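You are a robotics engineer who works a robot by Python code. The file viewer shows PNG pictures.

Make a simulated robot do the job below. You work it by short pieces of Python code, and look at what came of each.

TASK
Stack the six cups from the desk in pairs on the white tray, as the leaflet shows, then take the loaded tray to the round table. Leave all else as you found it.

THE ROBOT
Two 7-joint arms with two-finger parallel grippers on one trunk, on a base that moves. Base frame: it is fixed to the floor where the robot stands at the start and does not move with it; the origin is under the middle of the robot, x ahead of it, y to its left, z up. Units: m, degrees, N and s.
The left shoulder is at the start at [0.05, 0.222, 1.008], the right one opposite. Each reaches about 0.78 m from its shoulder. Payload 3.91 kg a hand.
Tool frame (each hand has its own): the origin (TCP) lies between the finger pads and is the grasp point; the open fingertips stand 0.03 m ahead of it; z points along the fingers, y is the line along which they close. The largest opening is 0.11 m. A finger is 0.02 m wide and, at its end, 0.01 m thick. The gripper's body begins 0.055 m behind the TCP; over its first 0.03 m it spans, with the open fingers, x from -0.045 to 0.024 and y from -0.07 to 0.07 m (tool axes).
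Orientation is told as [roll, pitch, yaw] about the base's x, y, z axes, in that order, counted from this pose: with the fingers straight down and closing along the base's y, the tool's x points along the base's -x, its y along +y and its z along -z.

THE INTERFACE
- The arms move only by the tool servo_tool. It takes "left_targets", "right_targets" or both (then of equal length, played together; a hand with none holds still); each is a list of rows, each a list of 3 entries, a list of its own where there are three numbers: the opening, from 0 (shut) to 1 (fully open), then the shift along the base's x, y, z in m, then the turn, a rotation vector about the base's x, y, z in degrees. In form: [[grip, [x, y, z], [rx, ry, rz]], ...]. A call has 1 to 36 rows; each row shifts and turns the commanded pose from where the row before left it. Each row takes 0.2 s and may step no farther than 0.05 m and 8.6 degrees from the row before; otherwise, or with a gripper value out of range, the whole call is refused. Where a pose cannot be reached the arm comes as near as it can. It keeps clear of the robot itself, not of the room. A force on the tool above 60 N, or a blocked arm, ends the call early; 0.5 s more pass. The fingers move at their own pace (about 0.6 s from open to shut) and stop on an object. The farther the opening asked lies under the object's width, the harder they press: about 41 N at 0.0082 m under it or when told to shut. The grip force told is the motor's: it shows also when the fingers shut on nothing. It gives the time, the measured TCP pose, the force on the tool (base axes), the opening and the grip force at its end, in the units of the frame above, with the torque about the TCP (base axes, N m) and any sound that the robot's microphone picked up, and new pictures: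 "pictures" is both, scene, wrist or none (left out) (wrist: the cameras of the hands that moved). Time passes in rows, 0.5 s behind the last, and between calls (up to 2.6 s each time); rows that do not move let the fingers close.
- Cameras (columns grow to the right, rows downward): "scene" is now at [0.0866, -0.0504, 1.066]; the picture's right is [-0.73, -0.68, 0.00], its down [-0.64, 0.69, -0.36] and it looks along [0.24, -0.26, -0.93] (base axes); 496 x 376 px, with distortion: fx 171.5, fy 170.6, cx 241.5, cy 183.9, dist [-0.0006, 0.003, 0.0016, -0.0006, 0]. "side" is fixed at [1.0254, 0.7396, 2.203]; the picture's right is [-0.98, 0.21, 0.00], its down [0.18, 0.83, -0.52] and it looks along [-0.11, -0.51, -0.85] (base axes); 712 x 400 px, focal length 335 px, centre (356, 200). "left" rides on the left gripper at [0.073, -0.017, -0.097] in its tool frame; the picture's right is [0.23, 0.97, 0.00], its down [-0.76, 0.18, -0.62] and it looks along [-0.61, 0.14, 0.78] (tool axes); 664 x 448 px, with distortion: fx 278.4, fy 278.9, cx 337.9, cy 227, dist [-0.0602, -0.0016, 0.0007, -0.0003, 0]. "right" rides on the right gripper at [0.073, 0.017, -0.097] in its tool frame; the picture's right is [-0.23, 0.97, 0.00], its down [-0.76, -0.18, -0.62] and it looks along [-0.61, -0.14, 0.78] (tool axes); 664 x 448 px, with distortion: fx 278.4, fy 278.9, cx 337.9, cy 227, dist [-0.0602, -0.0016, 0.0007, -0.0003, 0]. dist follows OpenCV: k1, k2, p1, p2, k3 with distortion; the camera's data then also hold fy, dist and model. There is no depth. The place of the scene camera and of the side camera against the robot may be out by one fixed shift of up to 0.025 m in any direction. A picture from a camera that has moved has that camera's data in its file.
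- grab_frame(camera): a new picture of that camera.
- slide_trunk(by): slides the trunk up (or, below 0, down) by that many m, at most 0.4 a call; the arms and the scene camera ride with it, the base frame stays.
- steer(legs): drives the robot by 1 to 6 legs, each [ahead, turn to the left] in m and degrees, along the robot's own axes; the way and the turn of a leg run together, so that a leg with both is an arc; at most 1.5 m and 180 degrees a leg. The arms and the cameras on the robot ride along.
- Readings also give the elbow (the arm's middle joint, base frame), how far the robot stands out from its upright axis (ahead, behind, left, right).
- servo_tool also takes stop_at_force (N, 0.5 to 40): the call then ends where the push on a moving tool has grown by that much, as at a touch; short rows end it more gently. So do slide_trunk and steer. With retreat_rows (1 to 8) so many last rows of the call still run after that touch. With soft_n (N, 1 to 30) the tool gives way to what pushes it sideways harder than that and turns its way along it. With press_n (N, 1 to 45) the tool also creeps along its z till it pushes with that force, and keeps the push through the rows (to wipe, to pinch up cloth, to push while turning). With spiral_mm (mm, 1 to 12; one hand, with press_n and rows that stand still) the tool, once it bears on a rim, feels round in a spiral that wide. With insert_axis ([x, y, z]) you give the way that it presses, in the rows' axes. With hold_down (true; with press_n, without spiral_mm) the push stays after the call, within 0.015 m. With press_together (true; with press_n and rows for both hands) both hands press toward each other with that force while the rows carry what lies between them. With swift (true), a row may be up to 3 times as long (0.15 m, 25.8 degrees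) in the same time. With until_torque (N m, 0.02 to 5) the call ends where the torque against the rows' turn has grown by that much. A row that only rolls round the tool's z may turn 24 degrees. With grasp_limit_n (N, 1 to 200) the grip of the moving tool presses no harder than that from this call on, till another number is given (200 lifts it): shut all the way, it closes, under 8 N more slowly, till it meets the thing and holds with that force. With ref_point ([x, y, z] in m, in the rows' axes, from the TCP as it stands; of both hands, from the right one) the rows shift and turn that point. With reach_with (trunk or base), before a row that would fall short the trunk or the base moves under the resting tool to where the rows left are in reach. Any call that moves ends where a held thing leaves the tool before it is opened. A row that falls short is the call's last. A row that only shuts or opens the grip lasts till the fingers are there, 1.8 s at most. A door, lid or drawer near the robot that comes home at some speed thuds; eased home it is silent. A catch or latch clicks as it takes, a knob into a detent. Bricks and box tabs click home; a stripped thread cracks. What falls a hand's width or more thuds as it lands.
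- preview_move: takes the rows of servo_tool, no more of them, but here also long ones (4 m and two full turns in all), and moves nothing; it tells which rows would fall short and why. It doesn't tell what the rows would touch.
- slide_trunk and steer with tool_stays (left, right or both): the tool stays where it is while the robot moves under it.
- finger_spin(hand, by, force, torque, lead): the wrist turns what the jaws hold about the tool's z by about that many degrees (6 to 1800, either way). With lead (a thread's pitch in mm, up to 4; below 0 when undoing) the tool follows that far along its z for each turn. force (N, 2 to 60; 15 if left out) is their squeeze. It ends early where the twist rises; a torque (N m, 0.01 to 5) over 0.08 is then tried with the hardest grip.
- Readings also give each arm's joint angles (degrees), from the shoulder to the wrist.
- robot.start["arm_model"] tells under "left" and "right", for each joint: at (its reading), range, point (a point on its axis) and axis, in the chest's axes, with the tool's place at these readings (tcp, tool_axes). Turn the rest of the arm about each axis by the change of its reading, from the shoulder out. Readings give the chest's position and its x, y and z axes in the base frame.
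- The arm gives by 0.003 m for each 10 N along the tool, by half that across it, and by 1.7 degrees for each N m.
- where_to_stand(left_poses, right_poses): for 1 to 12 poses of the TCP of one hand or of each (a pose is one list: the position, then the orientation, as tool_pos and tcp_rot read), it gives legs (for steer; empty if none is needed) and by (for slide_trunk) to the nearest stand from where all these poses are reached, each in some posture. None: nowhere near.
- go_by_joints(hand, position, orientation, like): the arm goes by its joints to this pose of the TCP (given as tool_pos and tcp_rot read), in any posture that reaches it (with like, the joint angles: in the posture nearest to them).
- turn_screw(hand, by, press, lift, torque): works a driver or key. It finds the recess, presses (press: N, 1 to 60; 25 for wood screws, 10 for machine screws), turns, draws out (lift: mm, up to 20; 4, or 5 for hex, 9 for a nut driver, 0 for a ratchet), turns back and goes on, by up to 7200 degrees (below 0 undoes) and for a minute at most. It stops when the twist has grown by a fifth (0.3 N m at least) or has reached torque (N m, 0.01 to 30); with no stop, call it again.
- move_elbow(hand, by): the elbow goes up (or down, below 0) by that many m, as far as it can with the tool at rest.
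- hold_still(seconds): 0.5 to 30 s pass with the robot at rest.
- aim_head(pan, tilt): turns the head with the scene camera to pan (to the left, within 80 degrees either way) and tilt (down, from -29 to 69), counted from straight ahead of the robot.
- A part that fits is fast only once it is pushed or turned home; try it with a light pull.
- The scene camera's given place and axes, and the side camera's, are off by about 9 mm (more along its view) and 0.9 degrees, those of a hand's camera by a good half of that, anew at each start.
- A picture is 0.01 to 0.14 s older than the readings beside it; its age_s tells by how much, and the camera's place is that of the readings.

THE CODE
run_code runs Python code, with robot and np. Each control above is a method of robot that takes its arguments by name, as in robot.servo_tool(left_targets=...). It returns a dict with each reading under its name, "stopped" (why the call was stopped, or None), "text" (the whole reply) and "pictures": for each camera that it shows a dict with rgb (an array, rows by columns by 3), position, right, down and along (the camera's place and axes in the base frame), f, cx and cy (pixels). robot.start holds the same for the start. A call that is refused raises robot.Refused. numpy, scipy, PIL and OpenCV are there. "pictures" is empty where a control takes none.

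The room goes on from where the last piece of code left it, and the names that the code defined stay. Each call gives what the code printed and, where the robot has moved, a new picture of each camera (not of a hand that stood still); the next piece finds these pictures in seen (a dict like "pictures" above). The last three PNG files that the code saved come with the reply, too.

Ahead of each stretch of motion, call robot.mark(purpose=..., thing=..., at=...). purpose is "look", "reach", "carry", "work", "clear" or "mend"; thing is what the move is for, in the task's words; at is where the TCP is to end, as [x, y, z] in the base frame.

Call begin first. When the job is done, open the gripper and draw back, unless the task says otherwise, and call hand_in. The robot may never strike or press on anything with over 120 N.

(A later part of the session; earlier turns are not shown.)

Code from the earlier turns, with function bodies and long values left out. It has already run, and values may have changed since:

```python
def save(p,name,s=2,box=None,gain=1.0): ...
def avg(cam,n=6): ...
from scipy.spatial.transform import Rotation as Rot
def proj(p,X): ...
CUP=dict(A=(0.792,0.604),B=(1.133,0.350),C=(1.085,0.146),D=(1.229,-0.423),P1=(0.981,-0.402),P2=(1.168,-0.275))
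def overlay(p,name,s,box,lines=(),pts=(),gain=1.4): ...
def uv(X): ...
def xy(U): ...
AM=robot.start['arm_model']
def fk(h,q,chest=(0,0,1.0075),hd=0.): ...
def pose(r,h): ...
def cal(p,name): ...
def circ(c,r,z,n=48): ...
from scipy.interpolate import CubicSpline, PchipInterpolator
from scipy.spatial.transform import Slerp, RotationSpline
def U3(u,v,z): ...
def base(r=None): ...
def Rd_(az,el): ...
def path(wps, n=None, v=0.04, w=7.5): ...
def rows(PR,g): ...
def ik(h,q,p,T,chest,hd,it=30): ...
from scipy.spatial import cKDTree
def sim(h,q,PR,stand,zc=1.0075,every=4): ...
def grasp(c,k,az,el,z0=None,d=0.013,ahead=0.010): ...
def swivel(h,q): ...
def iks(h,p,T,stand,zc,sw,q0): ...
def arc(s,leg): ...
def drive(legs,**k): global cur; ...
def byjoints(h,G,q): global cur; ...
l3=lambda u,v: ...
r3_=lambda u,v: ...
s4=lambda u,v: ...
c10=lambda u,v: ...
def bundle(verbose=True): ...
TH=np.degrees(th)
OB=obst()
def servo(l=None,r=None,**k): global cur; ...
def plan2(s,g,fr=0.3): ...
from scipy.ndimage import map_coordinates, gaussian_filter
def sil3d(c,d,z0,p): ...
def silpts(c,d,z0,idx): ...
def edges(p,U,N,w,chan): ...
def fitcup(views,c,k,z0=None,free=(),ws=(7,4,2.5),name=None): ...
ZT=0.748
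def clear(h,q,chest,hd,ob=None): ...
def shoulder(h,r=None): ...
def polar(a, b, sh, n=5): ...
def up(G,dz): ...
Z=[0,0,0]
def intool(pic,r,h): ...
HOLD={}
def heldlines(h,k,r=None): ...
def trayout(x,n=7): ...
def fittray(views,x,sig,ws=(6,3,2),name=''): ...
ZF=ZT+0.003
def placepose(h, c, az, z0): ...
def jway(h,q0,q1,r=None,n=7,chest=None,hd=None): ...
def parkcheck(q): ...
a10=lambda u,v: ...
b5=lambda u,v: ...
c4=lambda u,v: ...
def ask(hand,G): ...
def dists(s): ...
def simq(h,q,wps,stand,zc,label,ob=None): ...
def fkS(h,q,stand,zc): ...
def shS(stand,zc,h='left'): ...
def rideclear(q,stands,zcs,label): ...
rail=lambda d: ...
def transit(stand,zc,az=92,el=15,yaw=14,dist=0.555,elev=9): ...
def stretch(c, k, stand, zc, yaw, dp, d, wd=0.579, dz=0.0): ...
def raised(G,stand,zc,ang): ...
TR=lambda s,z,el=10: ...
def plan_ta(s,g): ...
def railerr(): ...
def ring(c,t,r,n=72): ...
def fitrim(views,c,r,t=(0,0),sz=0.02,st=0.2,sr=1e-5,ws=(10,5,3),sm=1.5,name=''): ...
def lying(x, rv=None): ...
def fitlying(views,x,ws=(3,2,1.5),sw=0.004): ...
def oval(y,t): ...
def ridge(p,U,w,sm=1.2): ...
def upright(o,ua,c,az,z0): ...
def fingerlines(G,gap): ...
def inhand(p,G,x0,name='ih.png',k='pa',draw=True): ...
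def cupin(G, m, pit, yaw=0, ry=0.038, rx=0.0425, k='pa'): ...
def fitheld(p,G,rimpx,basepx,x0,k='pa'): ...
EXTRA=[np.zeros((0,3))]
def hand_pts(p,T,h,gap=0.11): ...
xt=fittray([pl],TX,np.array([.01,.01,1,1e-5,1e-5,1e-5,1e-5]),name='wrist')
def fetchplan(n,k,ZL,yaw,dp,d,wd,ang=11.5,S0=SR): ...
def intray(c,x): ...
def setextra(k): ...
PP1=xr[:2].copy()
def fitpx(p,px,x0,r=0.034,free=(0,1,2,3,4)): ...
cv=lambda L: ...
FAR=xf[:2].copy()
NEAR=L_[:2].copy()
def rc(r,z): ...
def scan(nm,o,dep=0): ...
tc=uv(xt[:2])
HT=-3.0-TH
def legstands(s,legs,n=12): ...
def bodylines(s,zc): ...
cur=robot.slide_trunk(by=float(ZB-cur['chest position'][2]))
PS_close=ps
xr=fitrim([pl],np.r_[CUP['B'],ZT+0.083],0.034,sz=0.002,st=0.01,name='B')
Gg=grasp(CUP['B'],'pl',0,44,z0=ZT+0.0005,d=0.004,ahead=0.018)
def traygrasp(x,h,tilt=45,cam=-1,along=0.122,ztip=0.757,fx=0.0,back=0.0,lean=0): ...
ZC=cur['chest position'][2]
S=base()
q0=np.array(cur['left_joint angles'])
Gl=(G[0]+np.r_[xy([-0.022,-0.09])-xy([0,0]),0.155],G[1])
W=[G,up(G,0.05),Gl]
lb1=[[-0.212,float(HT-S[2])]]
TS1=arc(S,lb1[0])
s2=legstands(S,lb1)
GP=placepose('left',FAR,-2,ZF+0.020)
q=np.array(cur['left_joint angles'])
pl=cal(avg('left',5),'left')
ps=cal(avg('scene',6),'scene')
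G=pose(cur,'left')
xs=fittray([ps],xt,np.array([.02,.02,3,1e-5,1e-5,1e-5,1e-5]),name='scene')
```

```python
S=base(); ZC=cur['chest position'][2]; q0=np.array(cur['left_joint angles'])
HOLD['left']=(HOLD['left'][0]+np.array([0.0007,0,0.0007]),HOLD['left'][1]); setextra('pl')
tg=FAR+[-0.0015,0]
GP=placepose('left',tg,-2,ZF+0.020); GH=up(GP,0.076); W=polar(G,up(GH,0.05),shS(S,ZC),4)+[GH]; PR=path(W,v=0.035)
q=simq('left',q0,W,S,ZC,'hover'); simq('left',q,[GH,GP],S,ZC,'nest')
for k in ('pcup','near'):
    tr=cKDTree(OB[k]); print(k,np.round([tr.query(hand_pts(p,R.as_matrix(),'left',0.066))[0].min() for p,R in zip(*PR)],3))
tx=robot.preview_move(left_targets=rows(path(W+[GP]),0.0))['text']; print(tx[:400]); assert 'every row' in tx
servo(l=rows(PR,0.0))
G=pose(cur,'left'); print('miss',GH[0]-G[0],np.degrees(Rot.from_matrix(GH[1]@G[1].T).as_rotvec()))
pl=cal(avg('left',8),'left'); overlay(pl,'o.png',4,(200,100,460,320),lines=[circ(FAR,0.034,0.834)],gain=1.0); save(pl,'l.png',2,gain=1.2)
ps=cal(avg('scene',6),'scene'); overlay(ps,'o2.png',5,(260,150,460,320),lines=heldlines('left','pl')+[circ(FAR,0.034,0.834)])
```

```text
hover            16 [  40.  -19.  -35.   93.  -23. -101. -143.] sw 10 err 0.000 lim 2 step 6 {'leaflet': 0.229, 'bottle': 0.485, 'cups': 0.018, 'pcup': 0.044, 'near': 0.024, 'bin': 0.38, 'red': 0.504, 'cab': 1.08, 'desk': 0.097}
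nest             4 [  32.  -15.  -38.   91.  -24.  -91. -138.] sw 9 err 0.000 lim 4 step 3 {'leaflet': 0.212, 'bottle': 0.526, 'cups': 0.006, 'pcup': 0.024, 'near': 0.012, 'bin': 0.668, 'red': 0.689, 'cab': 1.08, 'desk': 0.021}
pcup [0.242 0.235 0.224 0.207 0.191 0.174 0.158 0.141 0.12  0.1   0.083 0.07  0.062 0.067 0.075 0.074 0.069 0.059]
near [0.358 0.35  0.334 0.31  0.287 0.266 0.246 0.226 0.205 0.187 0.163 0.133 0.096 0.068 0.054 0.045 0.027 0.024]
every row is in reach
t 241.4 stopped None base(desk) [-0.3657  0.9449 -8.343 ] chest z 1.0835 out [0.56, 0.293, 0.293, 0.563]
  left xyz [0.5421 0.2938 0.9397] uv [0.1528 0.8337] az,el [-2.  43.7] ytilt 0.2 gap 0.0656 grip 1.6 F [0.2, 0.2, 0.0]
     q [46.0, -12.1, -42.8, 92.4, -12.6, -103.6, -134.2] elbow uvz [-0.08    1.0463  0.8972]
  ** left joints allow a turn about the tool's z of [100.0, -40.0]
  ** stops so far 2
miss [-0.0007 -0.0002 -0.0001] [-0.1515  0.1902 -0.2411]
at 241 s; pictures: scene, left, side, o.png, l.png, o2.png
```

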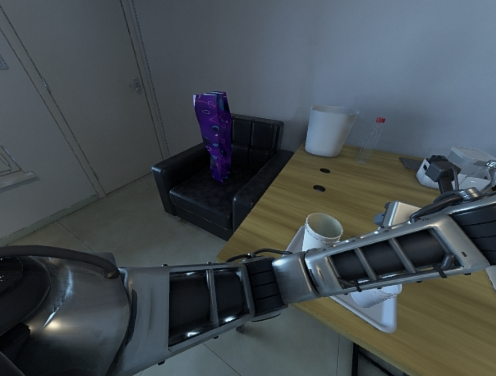

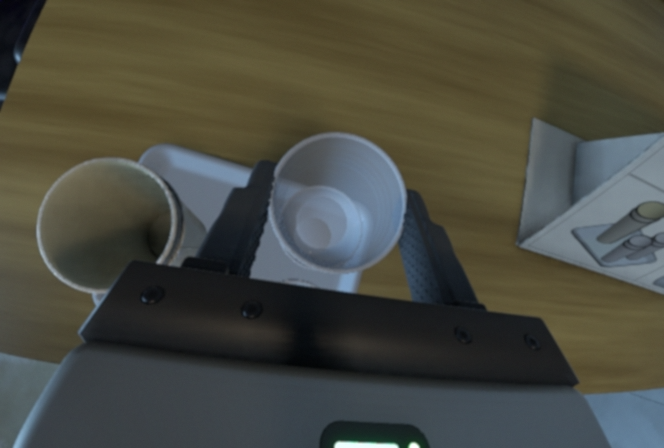

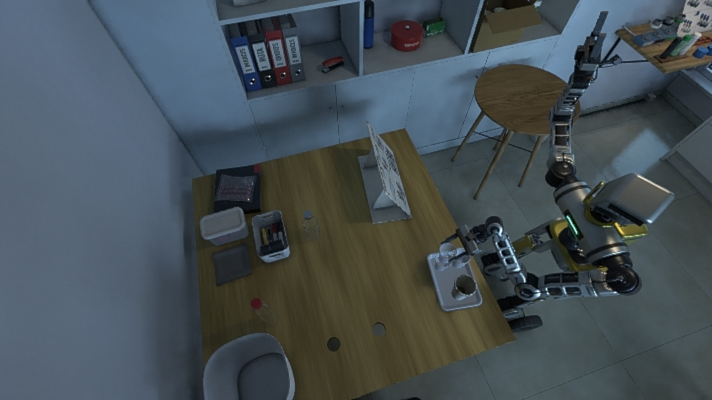

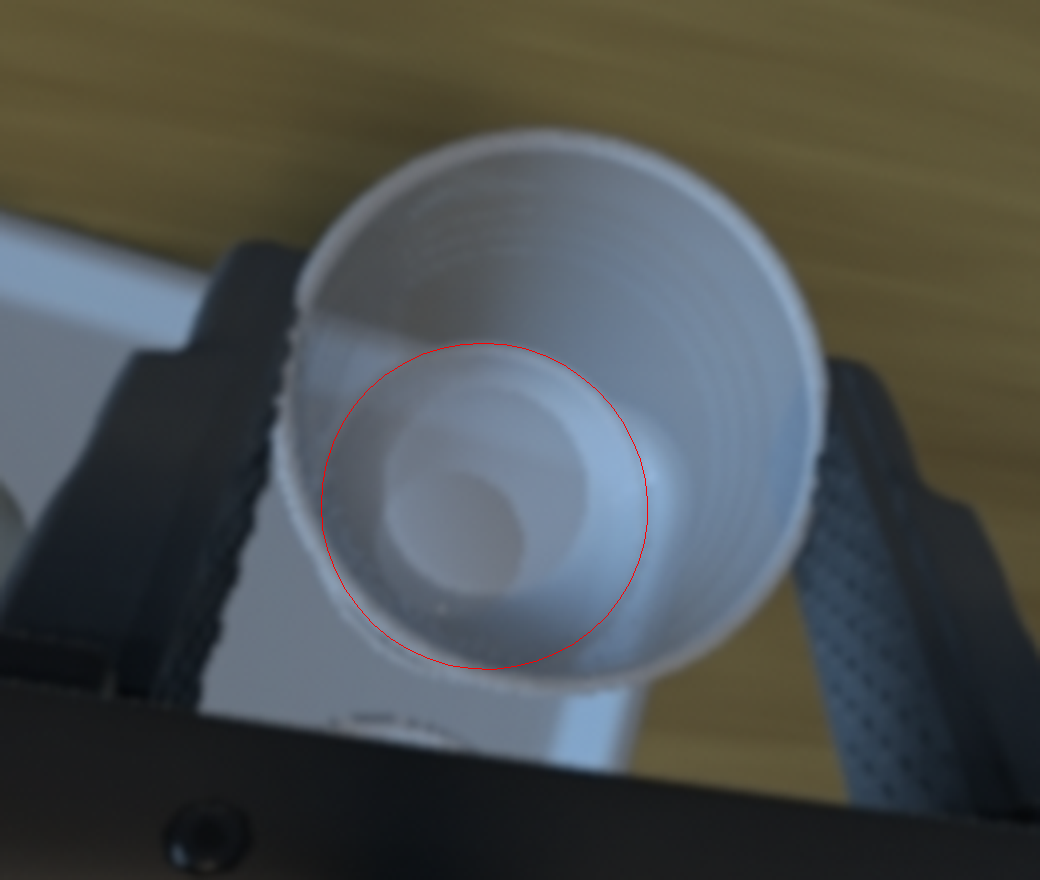

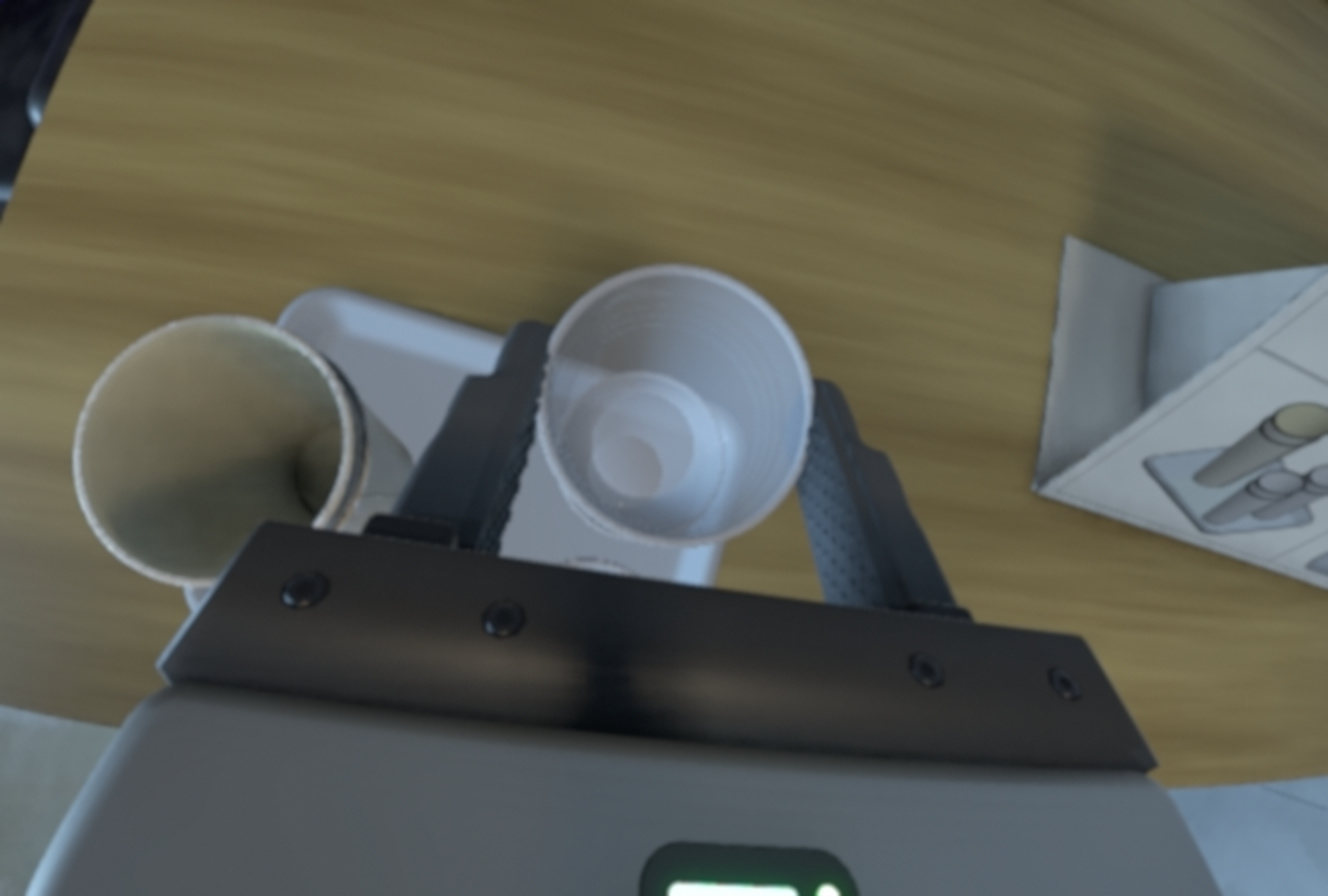

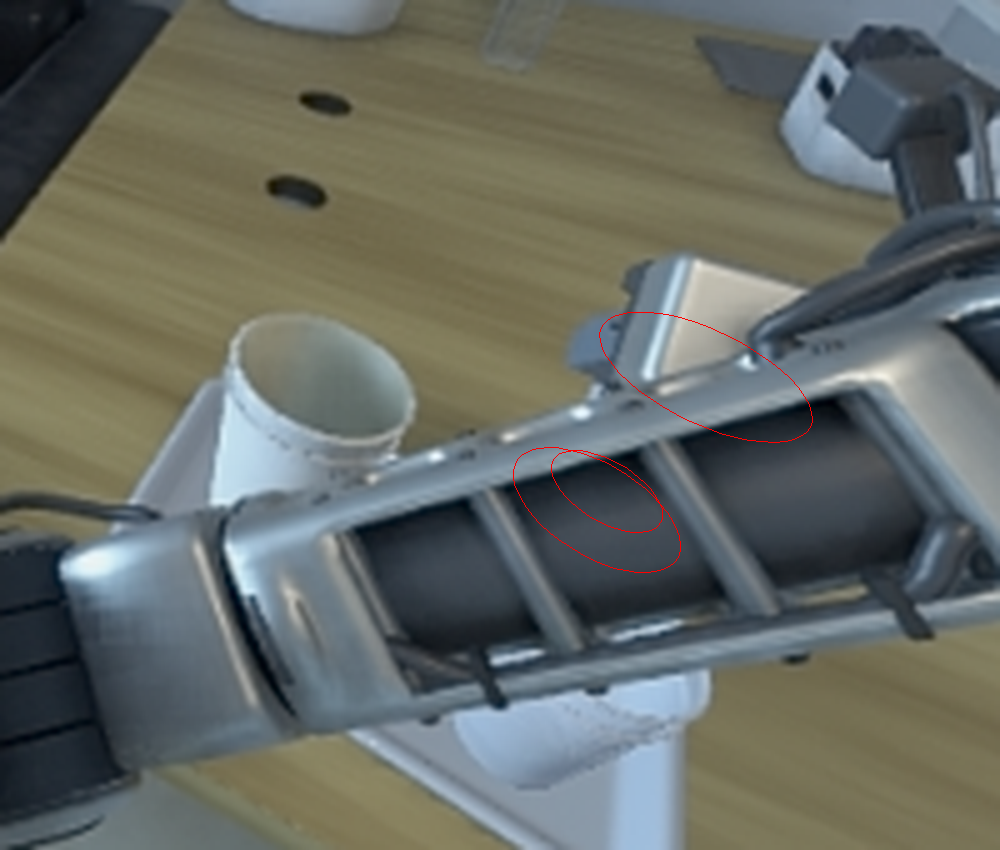

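```python
PL_hover=pl
servo(l=rows(path([G,(G[0]+[-0.0005,0,-0.064],G[1])],v=0.018),0.0))
servo(l=[[0.0,[0,0,-0.0035],Z]]*5,stop_at_force=1.5)
G=pose(cur,'left'); print('base of held cup',G[0]+G[1]@HOLD['left'][0])
pl=cal(avg('left',6),'left'); overlay(pl,'o.png',4,(200,100,460,320),lines=[circ(FAR,0.034,0.834)],gain=1.0); save(pl,'l.png',2,gain=1.2)
```

```text
t 243.0 stopped None base(desk) [-0.3657  0.9449 -8.343 ] chest z 1.0835 out [0.56, 0.293, 0.293, 0.563]
  left xyz [0.5415 0.2927 0.8766] uv [0.1521 0.8327] az,el [-1.9 43.7] ytilt 0.1 gap 0.0656 grip 1.6 F [0.4, -0.5, -0.3]
     q [39.8, -9.0, -46.4, 90.3, -14.1, -95.7, -129.9] elbow uvz [-0.0978  1.0627  0.8696]
  ** left joints allow a turn about the tool's z of [110.0, -60.0]
  ** stops so far 2
t 244.4 stopped stopped in row 5 (left hand): the force on the tool changed by as much as was asked; the commanded pose now lies on the row's line, as far along as the tool got base(desk) [-0.3657  0.9449 -8.343 ] chest z 1.0835 out [0.56, 0.293, 0.293, 0.563]
  left xyz [0.5428 0.2933 0.8646] uv [0.1534 0.8331] az,el [-1.9 43.7] ytilt 0.1 gap 0.0656 grip 1.8 F [-0.2, 1.0, 0.0]
     q [38.9, -8.4, -47.0, 89.7, -14.3, -94.3, -129.0] elbow uvz [-0.0978  1.0694  0.867 ]
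  ** left joints allow a turn about the tool's z of [120.0, -60.0]
  ** stops so far 2
  ** stopped in row 5 (left hand) the force on the tool changed by as much as was asked; the commanded pose now lies on the row's line, as far along as the tool got
base of held cup [0.5571 0.294  0.7721]
at 244 s; pictures: scene, left, side, o.png, l.png
```

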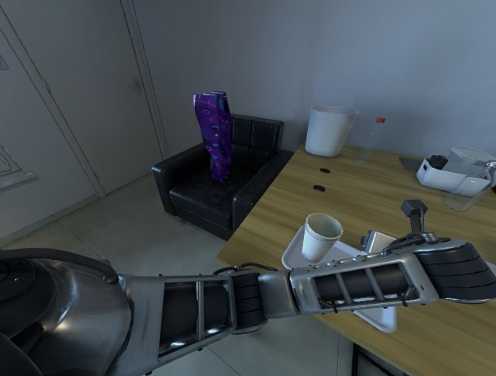

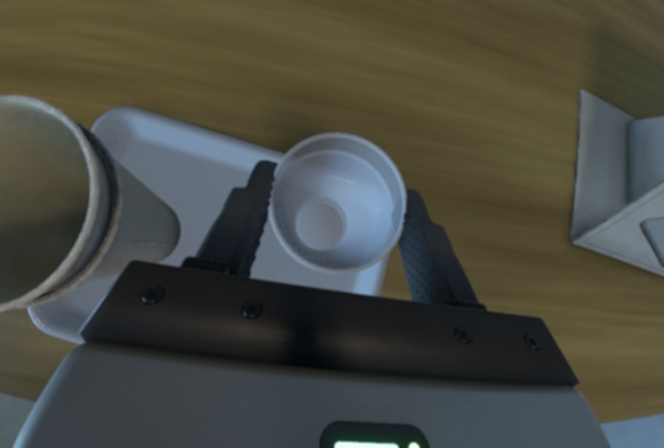

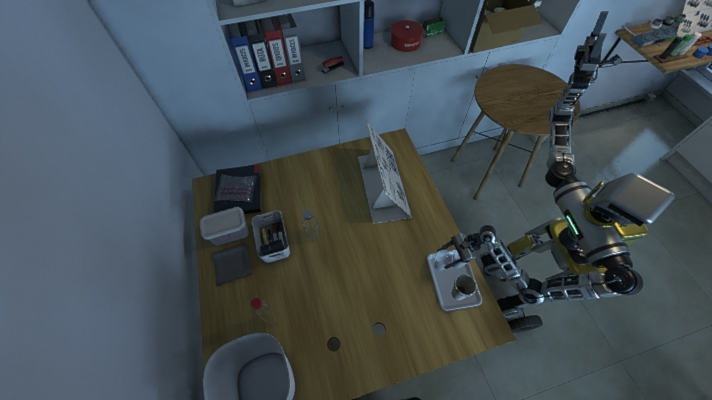

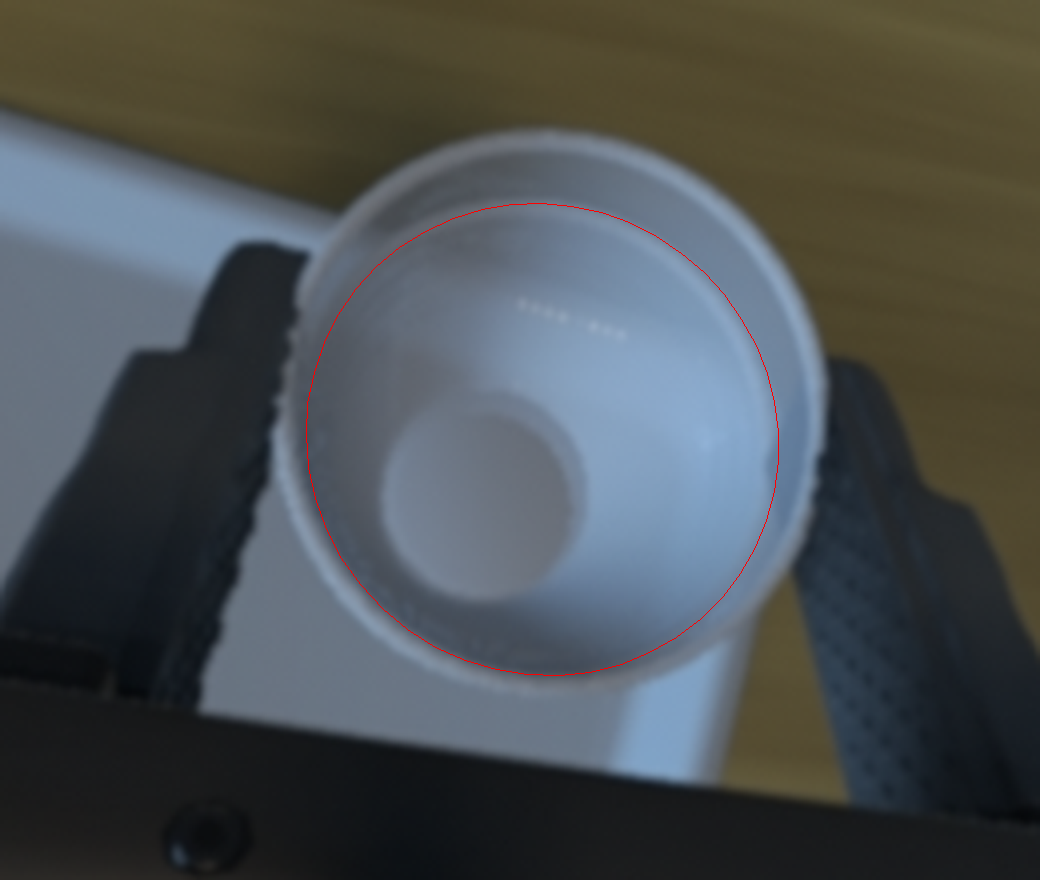

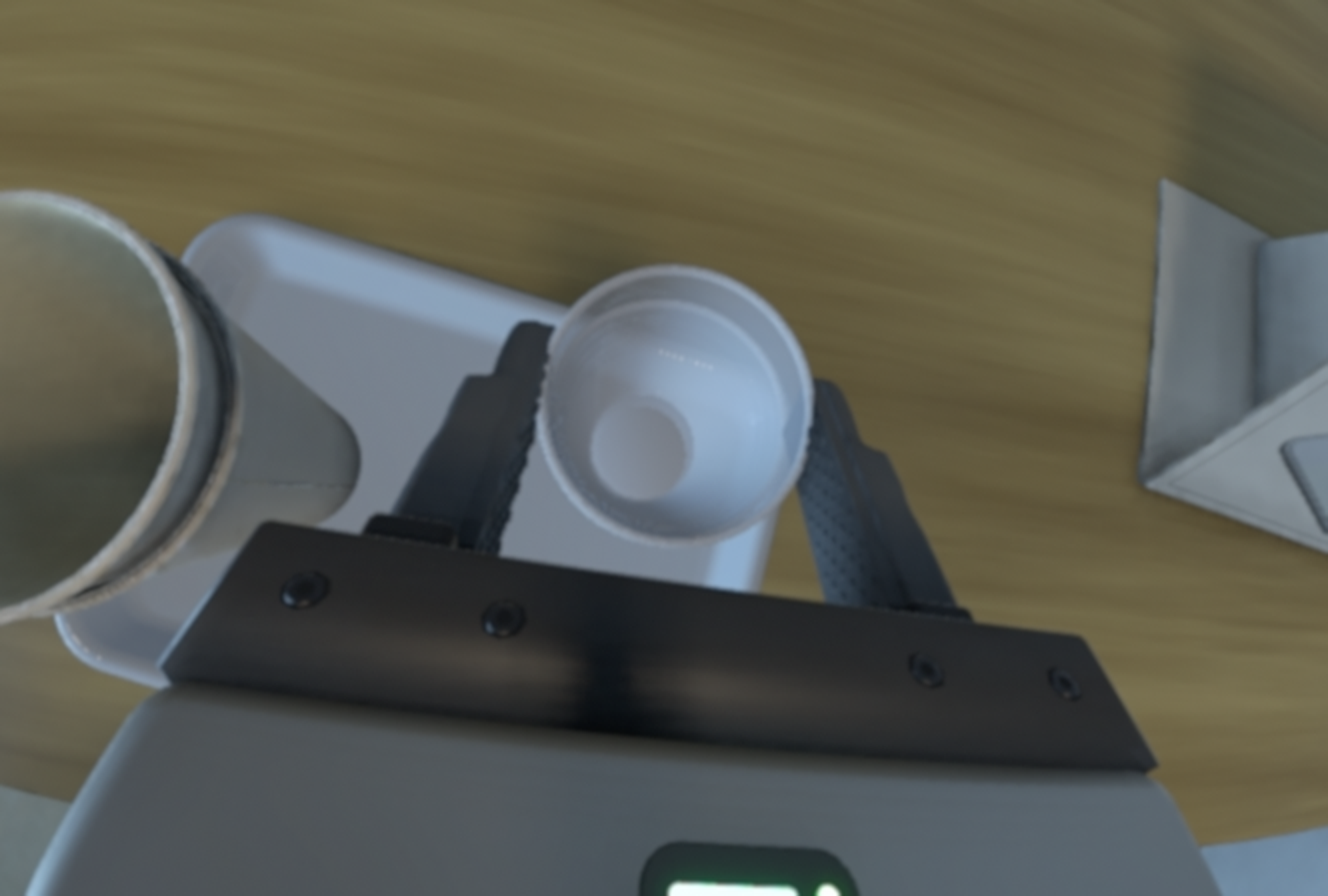

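```python
def tl(x,ins,z,dr=0):
    y=np.array(x,float); y[3]-=ins; y[4]-=ins; y[5]=max(0.004,y[5]-ins); y[6]=z; X=trayout(y); return np.vstack([X,X[:1]])
xw=fittray([pl,PL_hover],xt,np.array([.01,.01,1,1e-5,1e-5,1e-5,0.003]),name='wrist')
def profile(p,x,side,s0,z,ins=np.arange(-0.008,0.03,0.001),n=15,w=0.012):
    a=np.radians(x[2]); f=np.array([np.cos(a),np.sin(a)]); l=np.array([-np.sin(a),np.cos(a)])
    nrm,tan,half={'far':(f,l,x[3]),'near':(-f,l,x[3]),'left':(l,f,x[4]),'right':(-l,f,x[4])}[side]; out=[]
    img=p['rgb'][...,2].astype(float)
    for i in ins:
        X=np.c_[x[:2]+nrm*(half-i)+np.outer(s0+np.linspace(-w,w,n),tan),np.full(n,z)]; U=proj(p,X); out.append(map_coordinates(img,[U[:,1],U[:,0]],order=1).mean())
    cam=np.array(p['position']); v=np.r_[x[:2]+nrm*half+s0*tan,z]-cam
    return ins,np.array(out),(v[:2]@nrm)/-v[2]
np.set_printoptions(linewidth=200)
for nm,p,x,side,s0 in (('w far',pl,xw,'far',0.045),('hover far',PL_hover,xw,'far',0.06),('w left',pl,xw,'left',0.05),('w right',pl,xw,'right',-0.02)):
    i,v,k=profile(p,x,side,s0,0.7628,w=0.008); print(nm,'ray slope out/down %.2f'%k); print('  ',np.round(v).astype(int).tolist())
print(np.round(i*1000).astype(int).tolist())
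overlay(pl,'o.png',7,(70,90,250,230),lines=[tl(xw,0,xw[6]),tl(xw,0.015,0.751)],gain=1.0)
xc=fittray([PS_close],xt,np.array([.02,.02,3,1e-5,1e-5,1e-5,1e-5]),name='close')
overlay(PS_close,'o2.png',8,(150,250,300,376),lines=[tl(xc,0,xc[6]),tl(xc,0.015,0.751)],gain=1.0)
```

```text
tray wrist [ 0.516   0.3653 -2.6145  0.0908  0.1295  0.0295  0.7645] med px 0.44 [33, 22]
w far ray slope out/down 0.36
   [49, 50, 51, 51, 49, 48, 52, 67, 88, 104, 115, 126, 138, 150, 159, 167, 172, 174, 175, 175, 175, 175, 175, 176, 176, 175, 174, 171, 167, 161, 154, 147, 139, 134, 130, 129, 129, 128]
hover far ray slope out/down 0.27
   [51, 52, 51, 50, 51, 59, 75, 92, 107, 119, 131, 142, 153, 163, 170, 175, 177, 178, 178, 178, 178, 178, 178, 177, 176, 173, 169, 163, 156, 148, 141, 136, 132, 131, 130, 130, 130, 129]
w left ray slope out/down 0.81
   [96, 97, 98, 100, 102, 103, 102, 100, 98, 98, 99, 100, 98, 94, 88, 82, 76, 70, 66, 65, 65, 65, 65, 65, 65, 66, 68, 71, 73, 76, 80, 83, 87, 92, 96, 99, 102, 104]
w right ray slope out/down 0.34
   [30, 30, 30, 30, 30, 30, 30, 30, 30, 30, 30, 30, 29, 30, 30, 30, 30, 30, 30, 30, 29, 29, 29, 29, 29, 29, 29, 29, 29, 29, 28, 28, 28, 28, 28, 28, 27, 27]
[-8, -7, -6, -5, -4, -3, -2, -1, 0, 1, 2, 3, 4, 5, 6, 7, 8, 9, 10, 11, 12, 13, 14, 15, 16, 17, 18, 19, 20, 21, 22, 23, 24, 25, 26, 27, 28, 29]
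tray close [ 0.5171  0.3615 -1.6687  0.0908  0.1295  0.0295  0.7628] med px 0.31 [65]
at 244 s; pictures: o.png, o2.png
```

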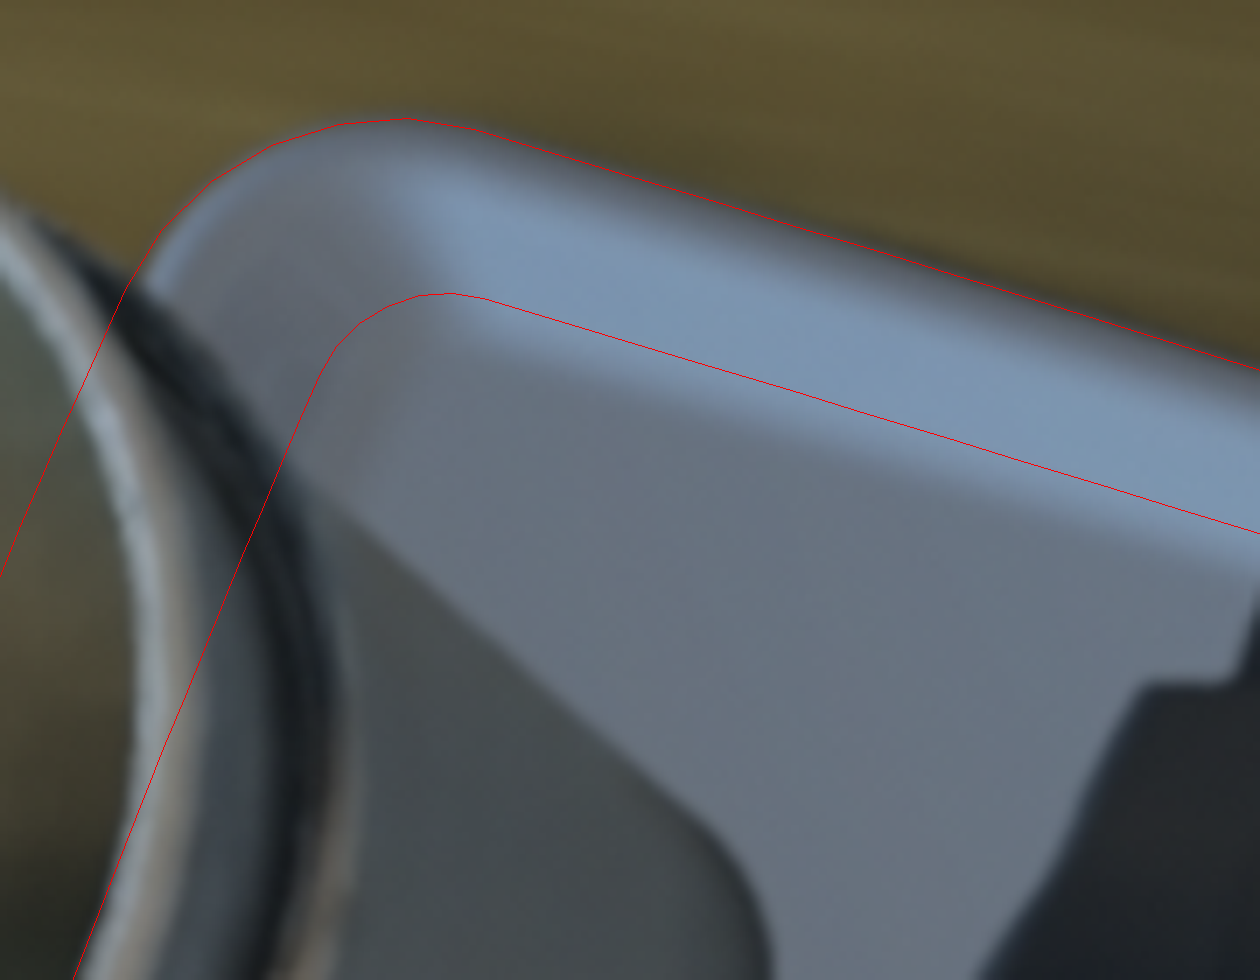

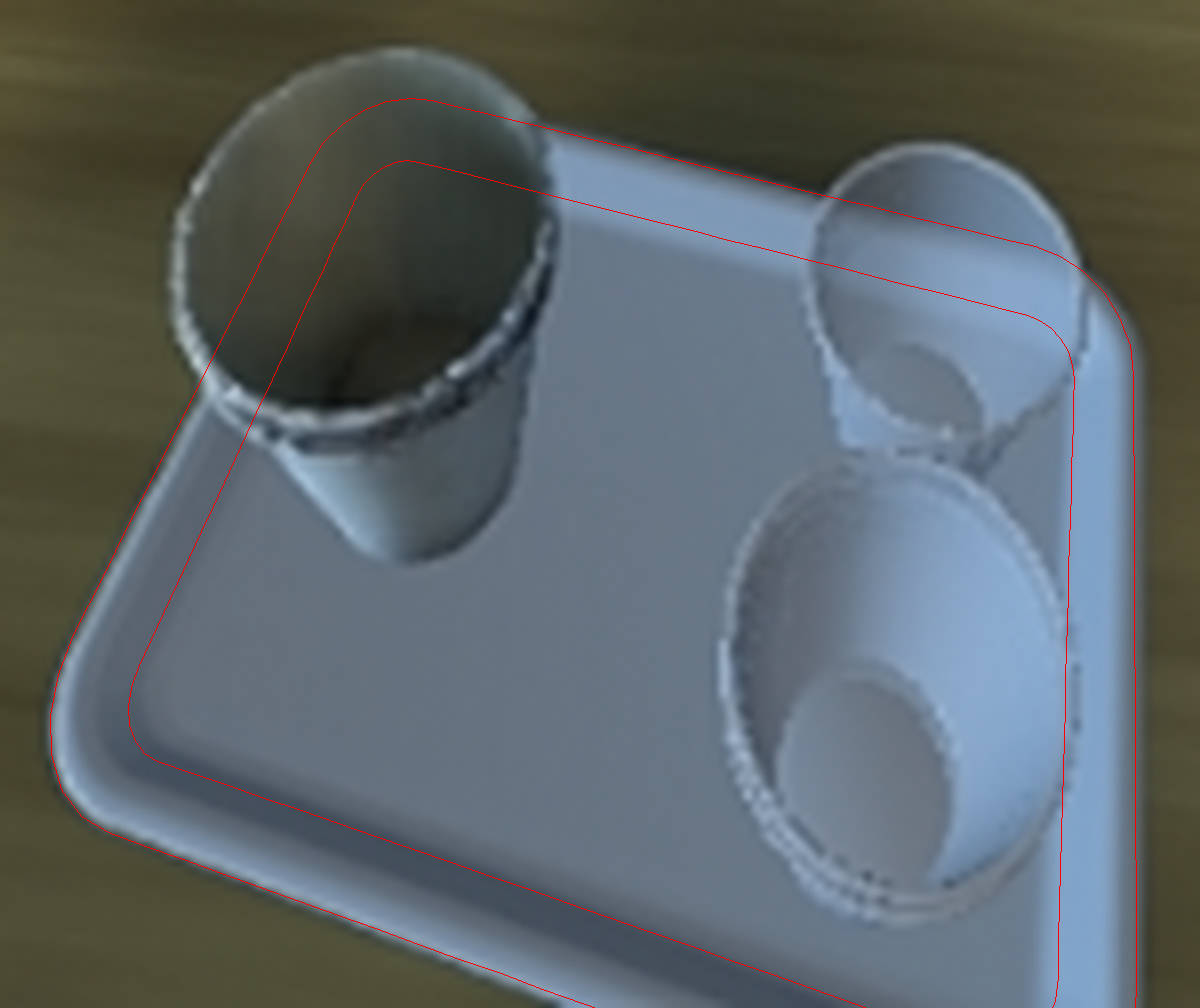

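```python
EXTRA[0]=np.zeros((0,3)); GAP=[0.11]
def hand_pts(p,T,h,gap=None):
    g=GAP[0] if gap is None else gap
    L=[(x,y,z) for x in (-.045,-.01,.024) for y in np.linspace(-.07,.07,9) for z in (-.055,-.07,-.085)]+[(x,y,-.11) for x in (-.045,-.01,.024) for y in np.linspace(-.07,.07,5)]
    L+=[(x,s*(g/2+e*(0.01 if z>0.01 else 0.015)),z) for x in (-.01,.01) for s in (-1,1) for e in (0,1) for z in (.03,0,-.03)]
    L+=[(0.078+dx,(-.017 if h=='left' else .017)+dy,-.105+dz) for dx in (-.025,.025) for dy in (-.025,.025) for dz in (-.03,.02)]
    return p+np.array(L)@T.T
OB['cups']=np.vstack([circ(FAR,0.0357,0.850,24),circ(FAR,0.031,0.81,24)])
XT=np.array([0.5155,0.3622,-2.8,0.0908,0.1295,0.0295,0.7635])
S=base(); ZC=cur['chest position'][2]; GLc=pose(cur,'left'); GRc=pose(cur,'right'); qL=np.array(cur['left_joint angles']); qR=np.array(cur['right_joint angles'])
TL=traygrasp(XT,'left',along=0.120,ztip=0.759); TR=traygrasp(XT,'right',along=0.120,ztip=0.759)
PLp=traygrasp(XT,'left',along=0.120,ztip=0.759,back=0.035); PRp=traygrasp(XT,'right',along=0.120,ztip=0.759,back=0.035)
def slerp(A,B,t): return Slerp([0,1],Rot.from_matrix([A,B]))(t).as_matrix()
print('left turn',np.degrees(Rot.from_matrix(PLp[1]@GLc[1].T).magnitude()),np.degrees(Rot.from_matrix(PLp[1]@GLc[1].T).as_rotvec()))
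def jpath(h,q0,q1,n=7,via=None):
    Q=[q0,q1] if via is None else [q0,via,q1]; f=PchipInterpolator(np.linspace(0,1,len(Q)),np.array(Q)); return [fkS(h,f(t),S,ZC) for t in np.linspace(0,1,n)]
GAP[0]=0.03
qLt,e=iks('left',*PLp,S,ZC,40,np.array([34,22,-19,76,73,-92,18.])); qRt,e2=iks('right',*PRp,S,ZC,40,np.array([34,22,-19,76,73,-92,18.])); print(qLt.round(),qRt.round(),e,e2)
JL=jpath('left',qL,qLt,7); JR=jpath('right',qR,qRt,9)
for p,T in JL: print('L',uv(p).round(3),p[2].round(3),T[:,2].round(2))
for p,T in JR: print('R',uv(p).round(3),p[2].round(3),T[:,2].round(2))
WR=[GRc]+JR[1:-1]+[PRp]; simq('right',qR,WR,S,ZC,'right')
```

```text
left turn 168.29513260633001 [  61.9222  -59.2408 -144.8428]
[ 36.  32. -22.  77.  83. -92.  17.] [ 38.  28. -28.  80.  81. -87.  24.] 1.1359040391288613e-09 3.573621925943314e-10
L [0.152 0.837] 0.864 [ 0.72  0.05 -0.69]
L [0.16  0.876] 0.81 [ 0.54 -0.01 -0.84]
L [0.16  0.917] 0.773 [ 0.35 -0.09 -0.93]
L [0.157 0.956] 0.754 [ 0.17 -0.22 -0.96]
L [0.153 0.994] 0.754 [ 0.04 -0.37 -0.93]
L [0.153 1.031] 0.771 [-0.03 -0.54 -0.84]
L [0.157 1.069] 0.805 [-0.03 -0.71 -0.71]
R [-0.348  0.513] 1.566 [ 0.23 -0.03  0.97]
R [-0.254  0.427] 1.543 [ 0.37 -0.26  0.89]
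R [-0.137  0.362] 1.48 [ 0.59 -0.42  0.69]
R [-0.017  0.334] 1.378 [ 0.8  -0.46  0.38]
R [0.086 0.35 ] 1.248 [ 0.93 -0.36 -0.01]
R [0.154 0.411] 1.106 [ 0.92 -0.13 -0.38]
R [0.179 0.506] 0.974 [ 0.74  0.17 -0.66]
R [0.16  0.622] 0.87 [ 0.42  0.47 -0.77]
R [0.109 0.74 ] 0.805 [ 0.03  0.71 -0.71]
right            40 [ 39.  30. -31.  80.  84. -84.  24.] sw 44 err 0.000 lim 31 step 5 {'leaflet': 0.056, 'bottle': 0.433, 'cups': 0.04, 'pcup': 0.157, 'near': 0.037, 'bin': 0.739, 'red': 0.729, 'cab': 0.606, 'desk': 0.016}
at 244 s; pictures: none, as the robot has not moved
```

```python
posL=[None,(0.150,0.86,0.965),(0.148,0.92,0.985),(0.148,0.99,0.975),(0.152,1.06,0.925),(0.158,1.085,0.86)]
JL=jpath('left',qL,qLt,7)
WL=[GLc,up(GLc,0.06)]+[(U3(*posL[i]),JL[i][1]) for i in range(1,6)]+[PLp]
posR=[None,(-0.27,0.47,1.52),(-0.18,0.45,1.44),(-0.09,0.45,1.33),(-0.02,0.475,1.21),(0.04,0.53,1.09),(0.08,0.60,0.97),(0.10,0.68,0.87)]
WR=[GRc]+[(U3(*posR[i]),JR[i][1]) for i in range(1,8)]+[PRp]
GAP[0]=0.096; simq('left',qL,WL[:4],S,ZC,'left a'); GAP[0]=0.04; q1=simq('left',qL,WL,S,ZC,'left'); q2=simq('right',qR,WR,S,ZC,'right')
N=35; PL_=path(WL,n=N); PR_=path(WR,n=N)
gl=np.interp(np.arange(1,N+1),[0,7,22,N],[0.87,0.87,0.16,0.16]); gr=np.interp(np.arange(1,N+1),[0,10,26,N],[0.885,0.885,0.16,0.16])
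RL=[[0.87,Z,Z]]+[[float(g),r[1],r[2]] for g,r in zip(gl,rows(PL_,0))]; RR=[[0.885,Z,Z]]+[[float(g),r[1],r[2]] for g,r in zip(gr,rows(PR_,0))]
for R_ in (RL,RR): print(max(np.linalg.norm(r[1]) for r in R_),max(np.linalg.norm(r[2]) for r in R_))
cupsT=cKDTree(np.vstack([OB['pcup'],OB['near'],OB['cups']]))
print('L',np.round([cupsT.query(hand_pts(p,R.as_matrix(),'left',0.11*g))[0].min() for p,R,g in zip(*PL_,np.r_[0.87,gl])],3))
print('R',np.round([cupsT.query(hand_pts(p,R.as_matrix(),'right',0.11*g))[0].min() for p,R,g in zip(*PR_,np.r_[0.87,gr])],3))
print('hands',np.round([cKDTree(hand_pts(a,A.as_matrix(),'left')).query(hand_pts(b,B.as_matrix(),'right'))[0].min() for a,A,b,B in zip(*PL_,*PR_)],2).min())
print(robot.preview_move(left_targets=RL,right_targets=RR)['text'][:800])
GAP[0]=0.014; simq('left',q1,[PLp,TL],S,ZC,'left in'); simq('right',q2,[PRp,TR],S,ZC,'right in')
```

```text
left a           12 [  52.  -23.   -4.   93.  -20. -115. -113.] sw -11 err 0.063 lim 0 step 7 {'leaflet': 0.223, 'bottle': 0.529, 'cups': 0.013, 'pcup': 0.03, 'near': 0.022, 'bin': 0.603, 'red': 0.646, 'cab': 1.083, 'desk': 0.087}
left             30 [  78.  -23.   99.   77.  -56. -111.  -53.] sw -94 err 0.192 lim 0 step 9 {'leaflet': 0.249, 'bottle': 0.543, 'cups': 0.003, 'pcup': 0.034, 'near': 0.022, 'bin': 0.59, 'red': 0.664, 'cab': 1.083, 'desk': 0.012}
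right            40 [ 61.  44. -73.  80. 112. -61.  21.] sw 80 err 0.000 lim 33 step 7 {'leaflet': 0.1, 'bottle': 0.511, 'cups': 0.036, 'pcup': 0.154, 'near': 0.033, 'bin': 0.739, 'red': 0.74, 'cab': 0.667, 'desk': 0.013}
0.025755174399909597 6.2532781881780934
0.036870151110550045 8.476313502529184
L [0.015 0.012 0.029 0.045 0.047 0.047 0.047 0.046 0.049 0.052 0.056 0.059 0.063 0.065 0.066 0.068 0.069 0.066 0.063 0.059 0.053 0.048 0.042 0.037 0.034 0.034 0.036 0.039 0.041 0.044 0.048 0.051 0.044
 0.038 0.034 0.033]
R [0.745 0.741 0.734 0.724 0.714 0.705 0.696 0.687 0.671 0.645 0.617 0.588 0.56  0.533 0.508 0.485 0.463 0.442 0.422 0.398 0.374 0.351 0.325 0.297 0.27  0.243 0.218 0.187 0.156 0.126 0.101 0.083 0.07
 0.055 0.046 0.042]
hands 0.25
every row is in reach
left in          3 [  84.  -23.  114.   76.  -65. -100.  -56.] sw -108 err 0.018 lim 0 step 5 {'leaflet': 0.459, 'bottle': 0.682, 'cups': 0.163, 'pcup': 0.036, 'near': 0.162, 'bin': 0.627, 'red': 0.723, 'cab': 1.265, 'desk': 0.0}
right in         3 [ 60.  40. -74.  78. 110. -58.  21.] sw 79 err 0.000 lim 52 step 2 {'leaflet': 0.1, 'bottle': 0.51, 'cups': 0.034, 'pcup': 0.141, 'near': 0.036, 'bin': 0.728, 'red': 0.734, 'cab': 0.745, 'desk': 0.0}
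at 244 s; pictures: scene, side
```

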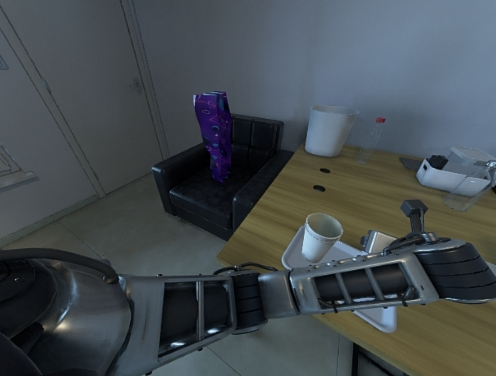

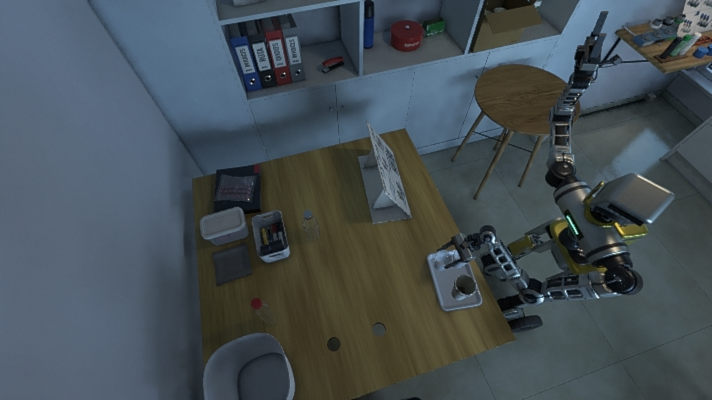

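```python
def Rr(az,el,ro): return Rd_(az,el)@Rot.from_euler('z',ro,degrees=True).as_matrix()
print([np.degrees(Rot.from_matrix(Rr(XT[2]-TH-90,45,r)@PLp[1].T).magnitude()).round() for r in (90,-90)])
chest=np.r_[xy(S[:2]),ZC]; hd=S[2]+TH; rgL=np.array(AM['left']['range'])
def evalL(W,q=qL,n=30):
    PR=path(W,n=n); mg=99; em=0; cl=9
    for i,(p,R) in enumerate(zip(*PR)):
        T=R.as_matrix(); q,e=ik('left',q,p,T,chest,hd); em=max(em,e); mg=min(mg,np.minimum(q-rgL[:,0],rgL[:,1]-q).min())
        if i>2:
            a,B,P,A=fk('left',q,chest,hd); arm=np.vstack([np.linspace(P[3],P[5],10),np.linspace(P[5],a-0.11*B[:,2],4)])
            cl=min(cl,cupsT.query(hand_pts(p,T,'left',0.096 if i<10 else 0.05))[0].min(),cupsT.query(arm)[0].min()-0.052)
    L=np.linalg.norm(np.diff(PR[0],axis=0),axis=1).sum(); A_=np.degrees((PR[1][1:]*PR[1][:-1].inv()).magnitude()).sum()
    return mg,em,cl,L,A_,q
res=[]; rng=np.random.default_rng(0); azE=XT[2]-TH-90
for it in range(160):
    u1,u2=rng.uniform(0.10,0.22,2); z1,z2=rng.uniform(0.925,0.96,2)
    o1=(rng.uniform(-35,0),rng.uniform(20,45),rng.uniform(5,55)); o2=(rng.uniform(-70,-25),rng.uniform(20,48),rng.uniform(45,95)); o3=(rng.uniform(-98,-70),rng.uniform(30,48),rng.uniform(75,95))
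    W=[GLc,up(GLc,0.05),(U3(u1,0.92,z1),Rr(*o1)),(U3(u2,1.03,z2),Rr(*o2)),(U3(0.16,1.09,0.86),Rr(*o3)),PLp]
    r=evalL(W); res.append((r,W,(u1,z1,o1,u2,z2,o2,o3)))
good=[x for x in res if x[0][1]<0.001 and x[0][2]>0.028]; good.sort(key=lambda x:-x[0][0]); print(len(good))
for r,W,par in good[:8]: print(np.round(r[:5],3),np.round(r[5]),'sw %.0f'%swivel('left',r[5]),[np.round(x,2).tolist() for x in par])
```

```text
[np.float64(0.0), np.float64(180.0)]
0
at 244 s; pictures: none, as the robot has not moved
```

```python
res.sort(key=lambda x:(round(x[0][1],3),-x[0][0]))
for r,W,par in res[:10]: print(np.round(r[:5],3),np.round(r[5]),'sw %.0f'%swivel('left',r[5]),[np.round(x,2).tolist() for x in par])
print('sw now',swivel('left',qL))
sim('left',qL,path(res[0][1],n=30),S,ZC,every=3)
```

```text
[  0.      0.002   0.022   0.48  173.804] [  73.   51.  -91.   77.  -51.   59. -172.] sw 95 [0.1, 0.93, [-16.05, 27.49, 26.13], 0.19, 0.96, [-68.73, 23.48, 78.53], [-79.88, 41.08, 82.67]]
[  0.      0.002   0.012   0.47  181.771] [  72.   51.  -90.   77.  -52.   60. -172.] sw 94 [0.11, 0.93, [-19.94, 44.15, 33.11], 0.2, 0.94, [-58.35, 26.77, 89.41], [-91.68, 32.24, 80.77]]
[  0.      0.002   0.01    0.428 178.59 ] [  72.   51.  -90.   77.  -51.   60. -172.] sw 94 [0.19, 0.95, [-9.59, 27.0, 14.53], 0.15, 0.93, [-31.17, 35.8, 69.22], [-72.83, 31.55, 88.92]]
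[  0.      0.002   0.012   0.439 177.55 ] [  73.   51.  -91.   77.  -51.   59. -172.] sw 95 [0.12, 0.95, [-24.06, 37.9, 50.06], 0.17, 0.93, [-54.62, 26.69, 86.09], [-81.62, 38.58, 80.12]]
[  0.      0.002   0.012   0.418 174.164] [  72.   51.  -90.   77.  -51.   60. -172.] sw 94 [0.16, 0.95, [-5.2, 42.23, 8.78], 0.16, 0.93, [-69.58, 28.2, 65.04], [-70.83, 31.29, 90.63]]
[  0.      0.002   0.012   0.439 178.776] [  72.   51.  -89.   77.  -52.   60. -172.] sw 94 [0.21, 0.93, [-14.16, 28.89, 41.81], 0.19, 0.94, [-43.34, 25.8, 75.51], [-97.61, 32.01, 78.22]]
[  0.      0.002   0.022   0.45  178.832] [  73.   51.  -91.   77.  -51.   59. -172.] sw 95 [0.14, 0.96, [-22.14, 42.77, 46.38], 0.18, 0.95, [-31.52, 22.99, 59.54], [-75.88, 34.95, 76.47]]
[  0.      0.002   0.012   0.436 176.681] [  73.   51.  -91.   77.  -51.   59. -172.] sw 95 [0.18, 0.95, [-15.41, 20.54, 33.13], 0.2, 0.94, [-31.44, 22.19, 64.17], [-93.38, 36.84, 75.26]]
[  0.      0.002   0.009   0.473 182.427] [  73.   51.  -91.   77.  -51.   59. -172.] sw 95 [0.11, 0.93, [-1.03, 36.67, 41.29], 0.21, 0.93, [-44.66, 21.97, 87.09], [-86.3, 37.06, 77.71]]
[  0.      0.002   0.014   0.436 172.335] [  73.   51.  -91.   77.  -51.   59. -172.] sw 95 [0.1, 0.93, [-11.05, 34.77, 38.11], 0.12, 0.94, [-49.54, 23.07, 59.81], [-83.69, 38.95, 79.87]]
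sw now 22.932711463378922
   0 [  39.   -9.  -47.   89.  -14.  -94. -129.] err 0.000 elb [-0.1   1.07  0.87] {'leaflet': 0.249, 'bottle': 0.549, 'cups': 0.009, 'pcup': 0.036, 'near': 0.022, 'bin': 0.684, 'red': 0.708, 'cab': 1.084, 'desk': 0.087}
   3 [  44.  -10.  -46.   93.  -12. -100. -134.] err 0.000 elb [-0.08  1.06  0.88] {'leaflet': 0.27, 'bottle': 0.551, 'cups': 0.044, 'pcup': 0.061, 'near': 0.062, 'bin': 0.682, 'red': 0.708, 'cab': 1.085, 'desk': 0.103}
   6 [  40.    4.  -51.  113.  -10.  -98. -147.] err 0.000 elb [-0.08  1.13  0.86] {'leaflet': 0.322, 'bottle': 0.601, 'cups': 0.049, 'pcup': 0.044, 'near': 0.052, 'bin': 0.701, 'red': 0.737, 'cab': 1.133, 'desk': 0.086}
   9 [  37.   21.  -53.  127.   -4.  -88. -158.] err 0.000 elb [-0.09  1.22  0.86] {'leaflet': 0.369, 'bottle': 0.643, 'cups': 0.077, 'pcup': 0.033, 'near': 0.066, 'bin': 0.709, 'red': 0.756, 'cab': 1.193, 'desk': 0.093}
   12 [  39.   36.  -51.  129.    9.  -68. -171.] err 0.000 elb [-0.1  1.3  0.9] {'leaflet': 0.389, 'bottle': 0.648, 'cups': 0.095, 'pcup': 0.035, 'near': 0.091, 'bin': 0.692, 'red': 0.746, 'cab': 1.234, 'desk': 0.137}
   15 [  62.   55.  -74.  124.   19.  -40. -172.] err 0.000 elb [-0.08  1.36  1.  ] {'leaflet': 0.404, 'bottle': 0.641, 'cups': 0.109, 'pcup': 0.041, 'near': 0.114, 'bin': 0.667, 'red': 0.724, 'cab': 1.261, 'desk': 0.137}
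   18 [  98.   58. -113.  114.   19.  -10. -172.] err 0.000 elb [-0.08  1.37  1.1 ] {'leaflet': 0.421, 'bottle': 0.637, 'cups': 0.125, 'pcup': 0.047, 'near': 0.137, 'bin': 0.636, 'red': 0.705, 'cab': 1.283, 'desk': 0.143}
   21 [ 112.   55. -130.  102.    9.   15. -172.] err 0.000 elb [-0.08  1.37  1.14] {'leaflet': 0.444, 'bottle': 0.643, 'cups': 0.15, 'pcup': 0.054, 'near': 0.164, 'bin': 0.612, 'red': 0.698, 'cab': 1.306, 'desk': 0.153}
   24 [ 114.   56. -139.   95.   -7.   32. -172.] err 0.000 elb [-0.08  1.37  1.14] {'leaflet': 0.489, 'bottle': 0.692, 'cups': 0.177, 'pcup': 0.039, 'near': 0.183, 'bin': 0.621, 'red': 0.722, 'cab': 1.358, 'desk': 0.119}
   27 [  93.   55. -118.   84.  -31.   46. -172.] err 0.001 elb [-0.07  1.36  1.08] {'leaflet': 0.496, 'bottle': 0.71, 'cups': 0.188, 'pcup': 0.055, 'near': 0.186, 'bin': 0.633, 'red': 0.728, 'cab': 1.374, 'desk': 0.046}
   30 [  73.   51.  -91.   77.  -51.   59. -172.] err 0.002 elb [-0.06  1.35  1.02] {'leaflet': 0.473, 'bottle': 0.69, 'cups': 0.172, 'pcup': 0.034, 'near': 0.171, 'bin': 0.626, 'red': 0.725, 'cab': 1.354, 'desk': 0.022}
  min {'leaflet': 0.249, 'bottle': 0.549, 'cups': 0.009, 'pcup': 0.031, 'near': 0.022, 'bin': 0.609, 'red': 0.698, 'cab': 1.084, 'desk': 0.022}
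at 244 s; pictures: none, as the robot has not moved
```

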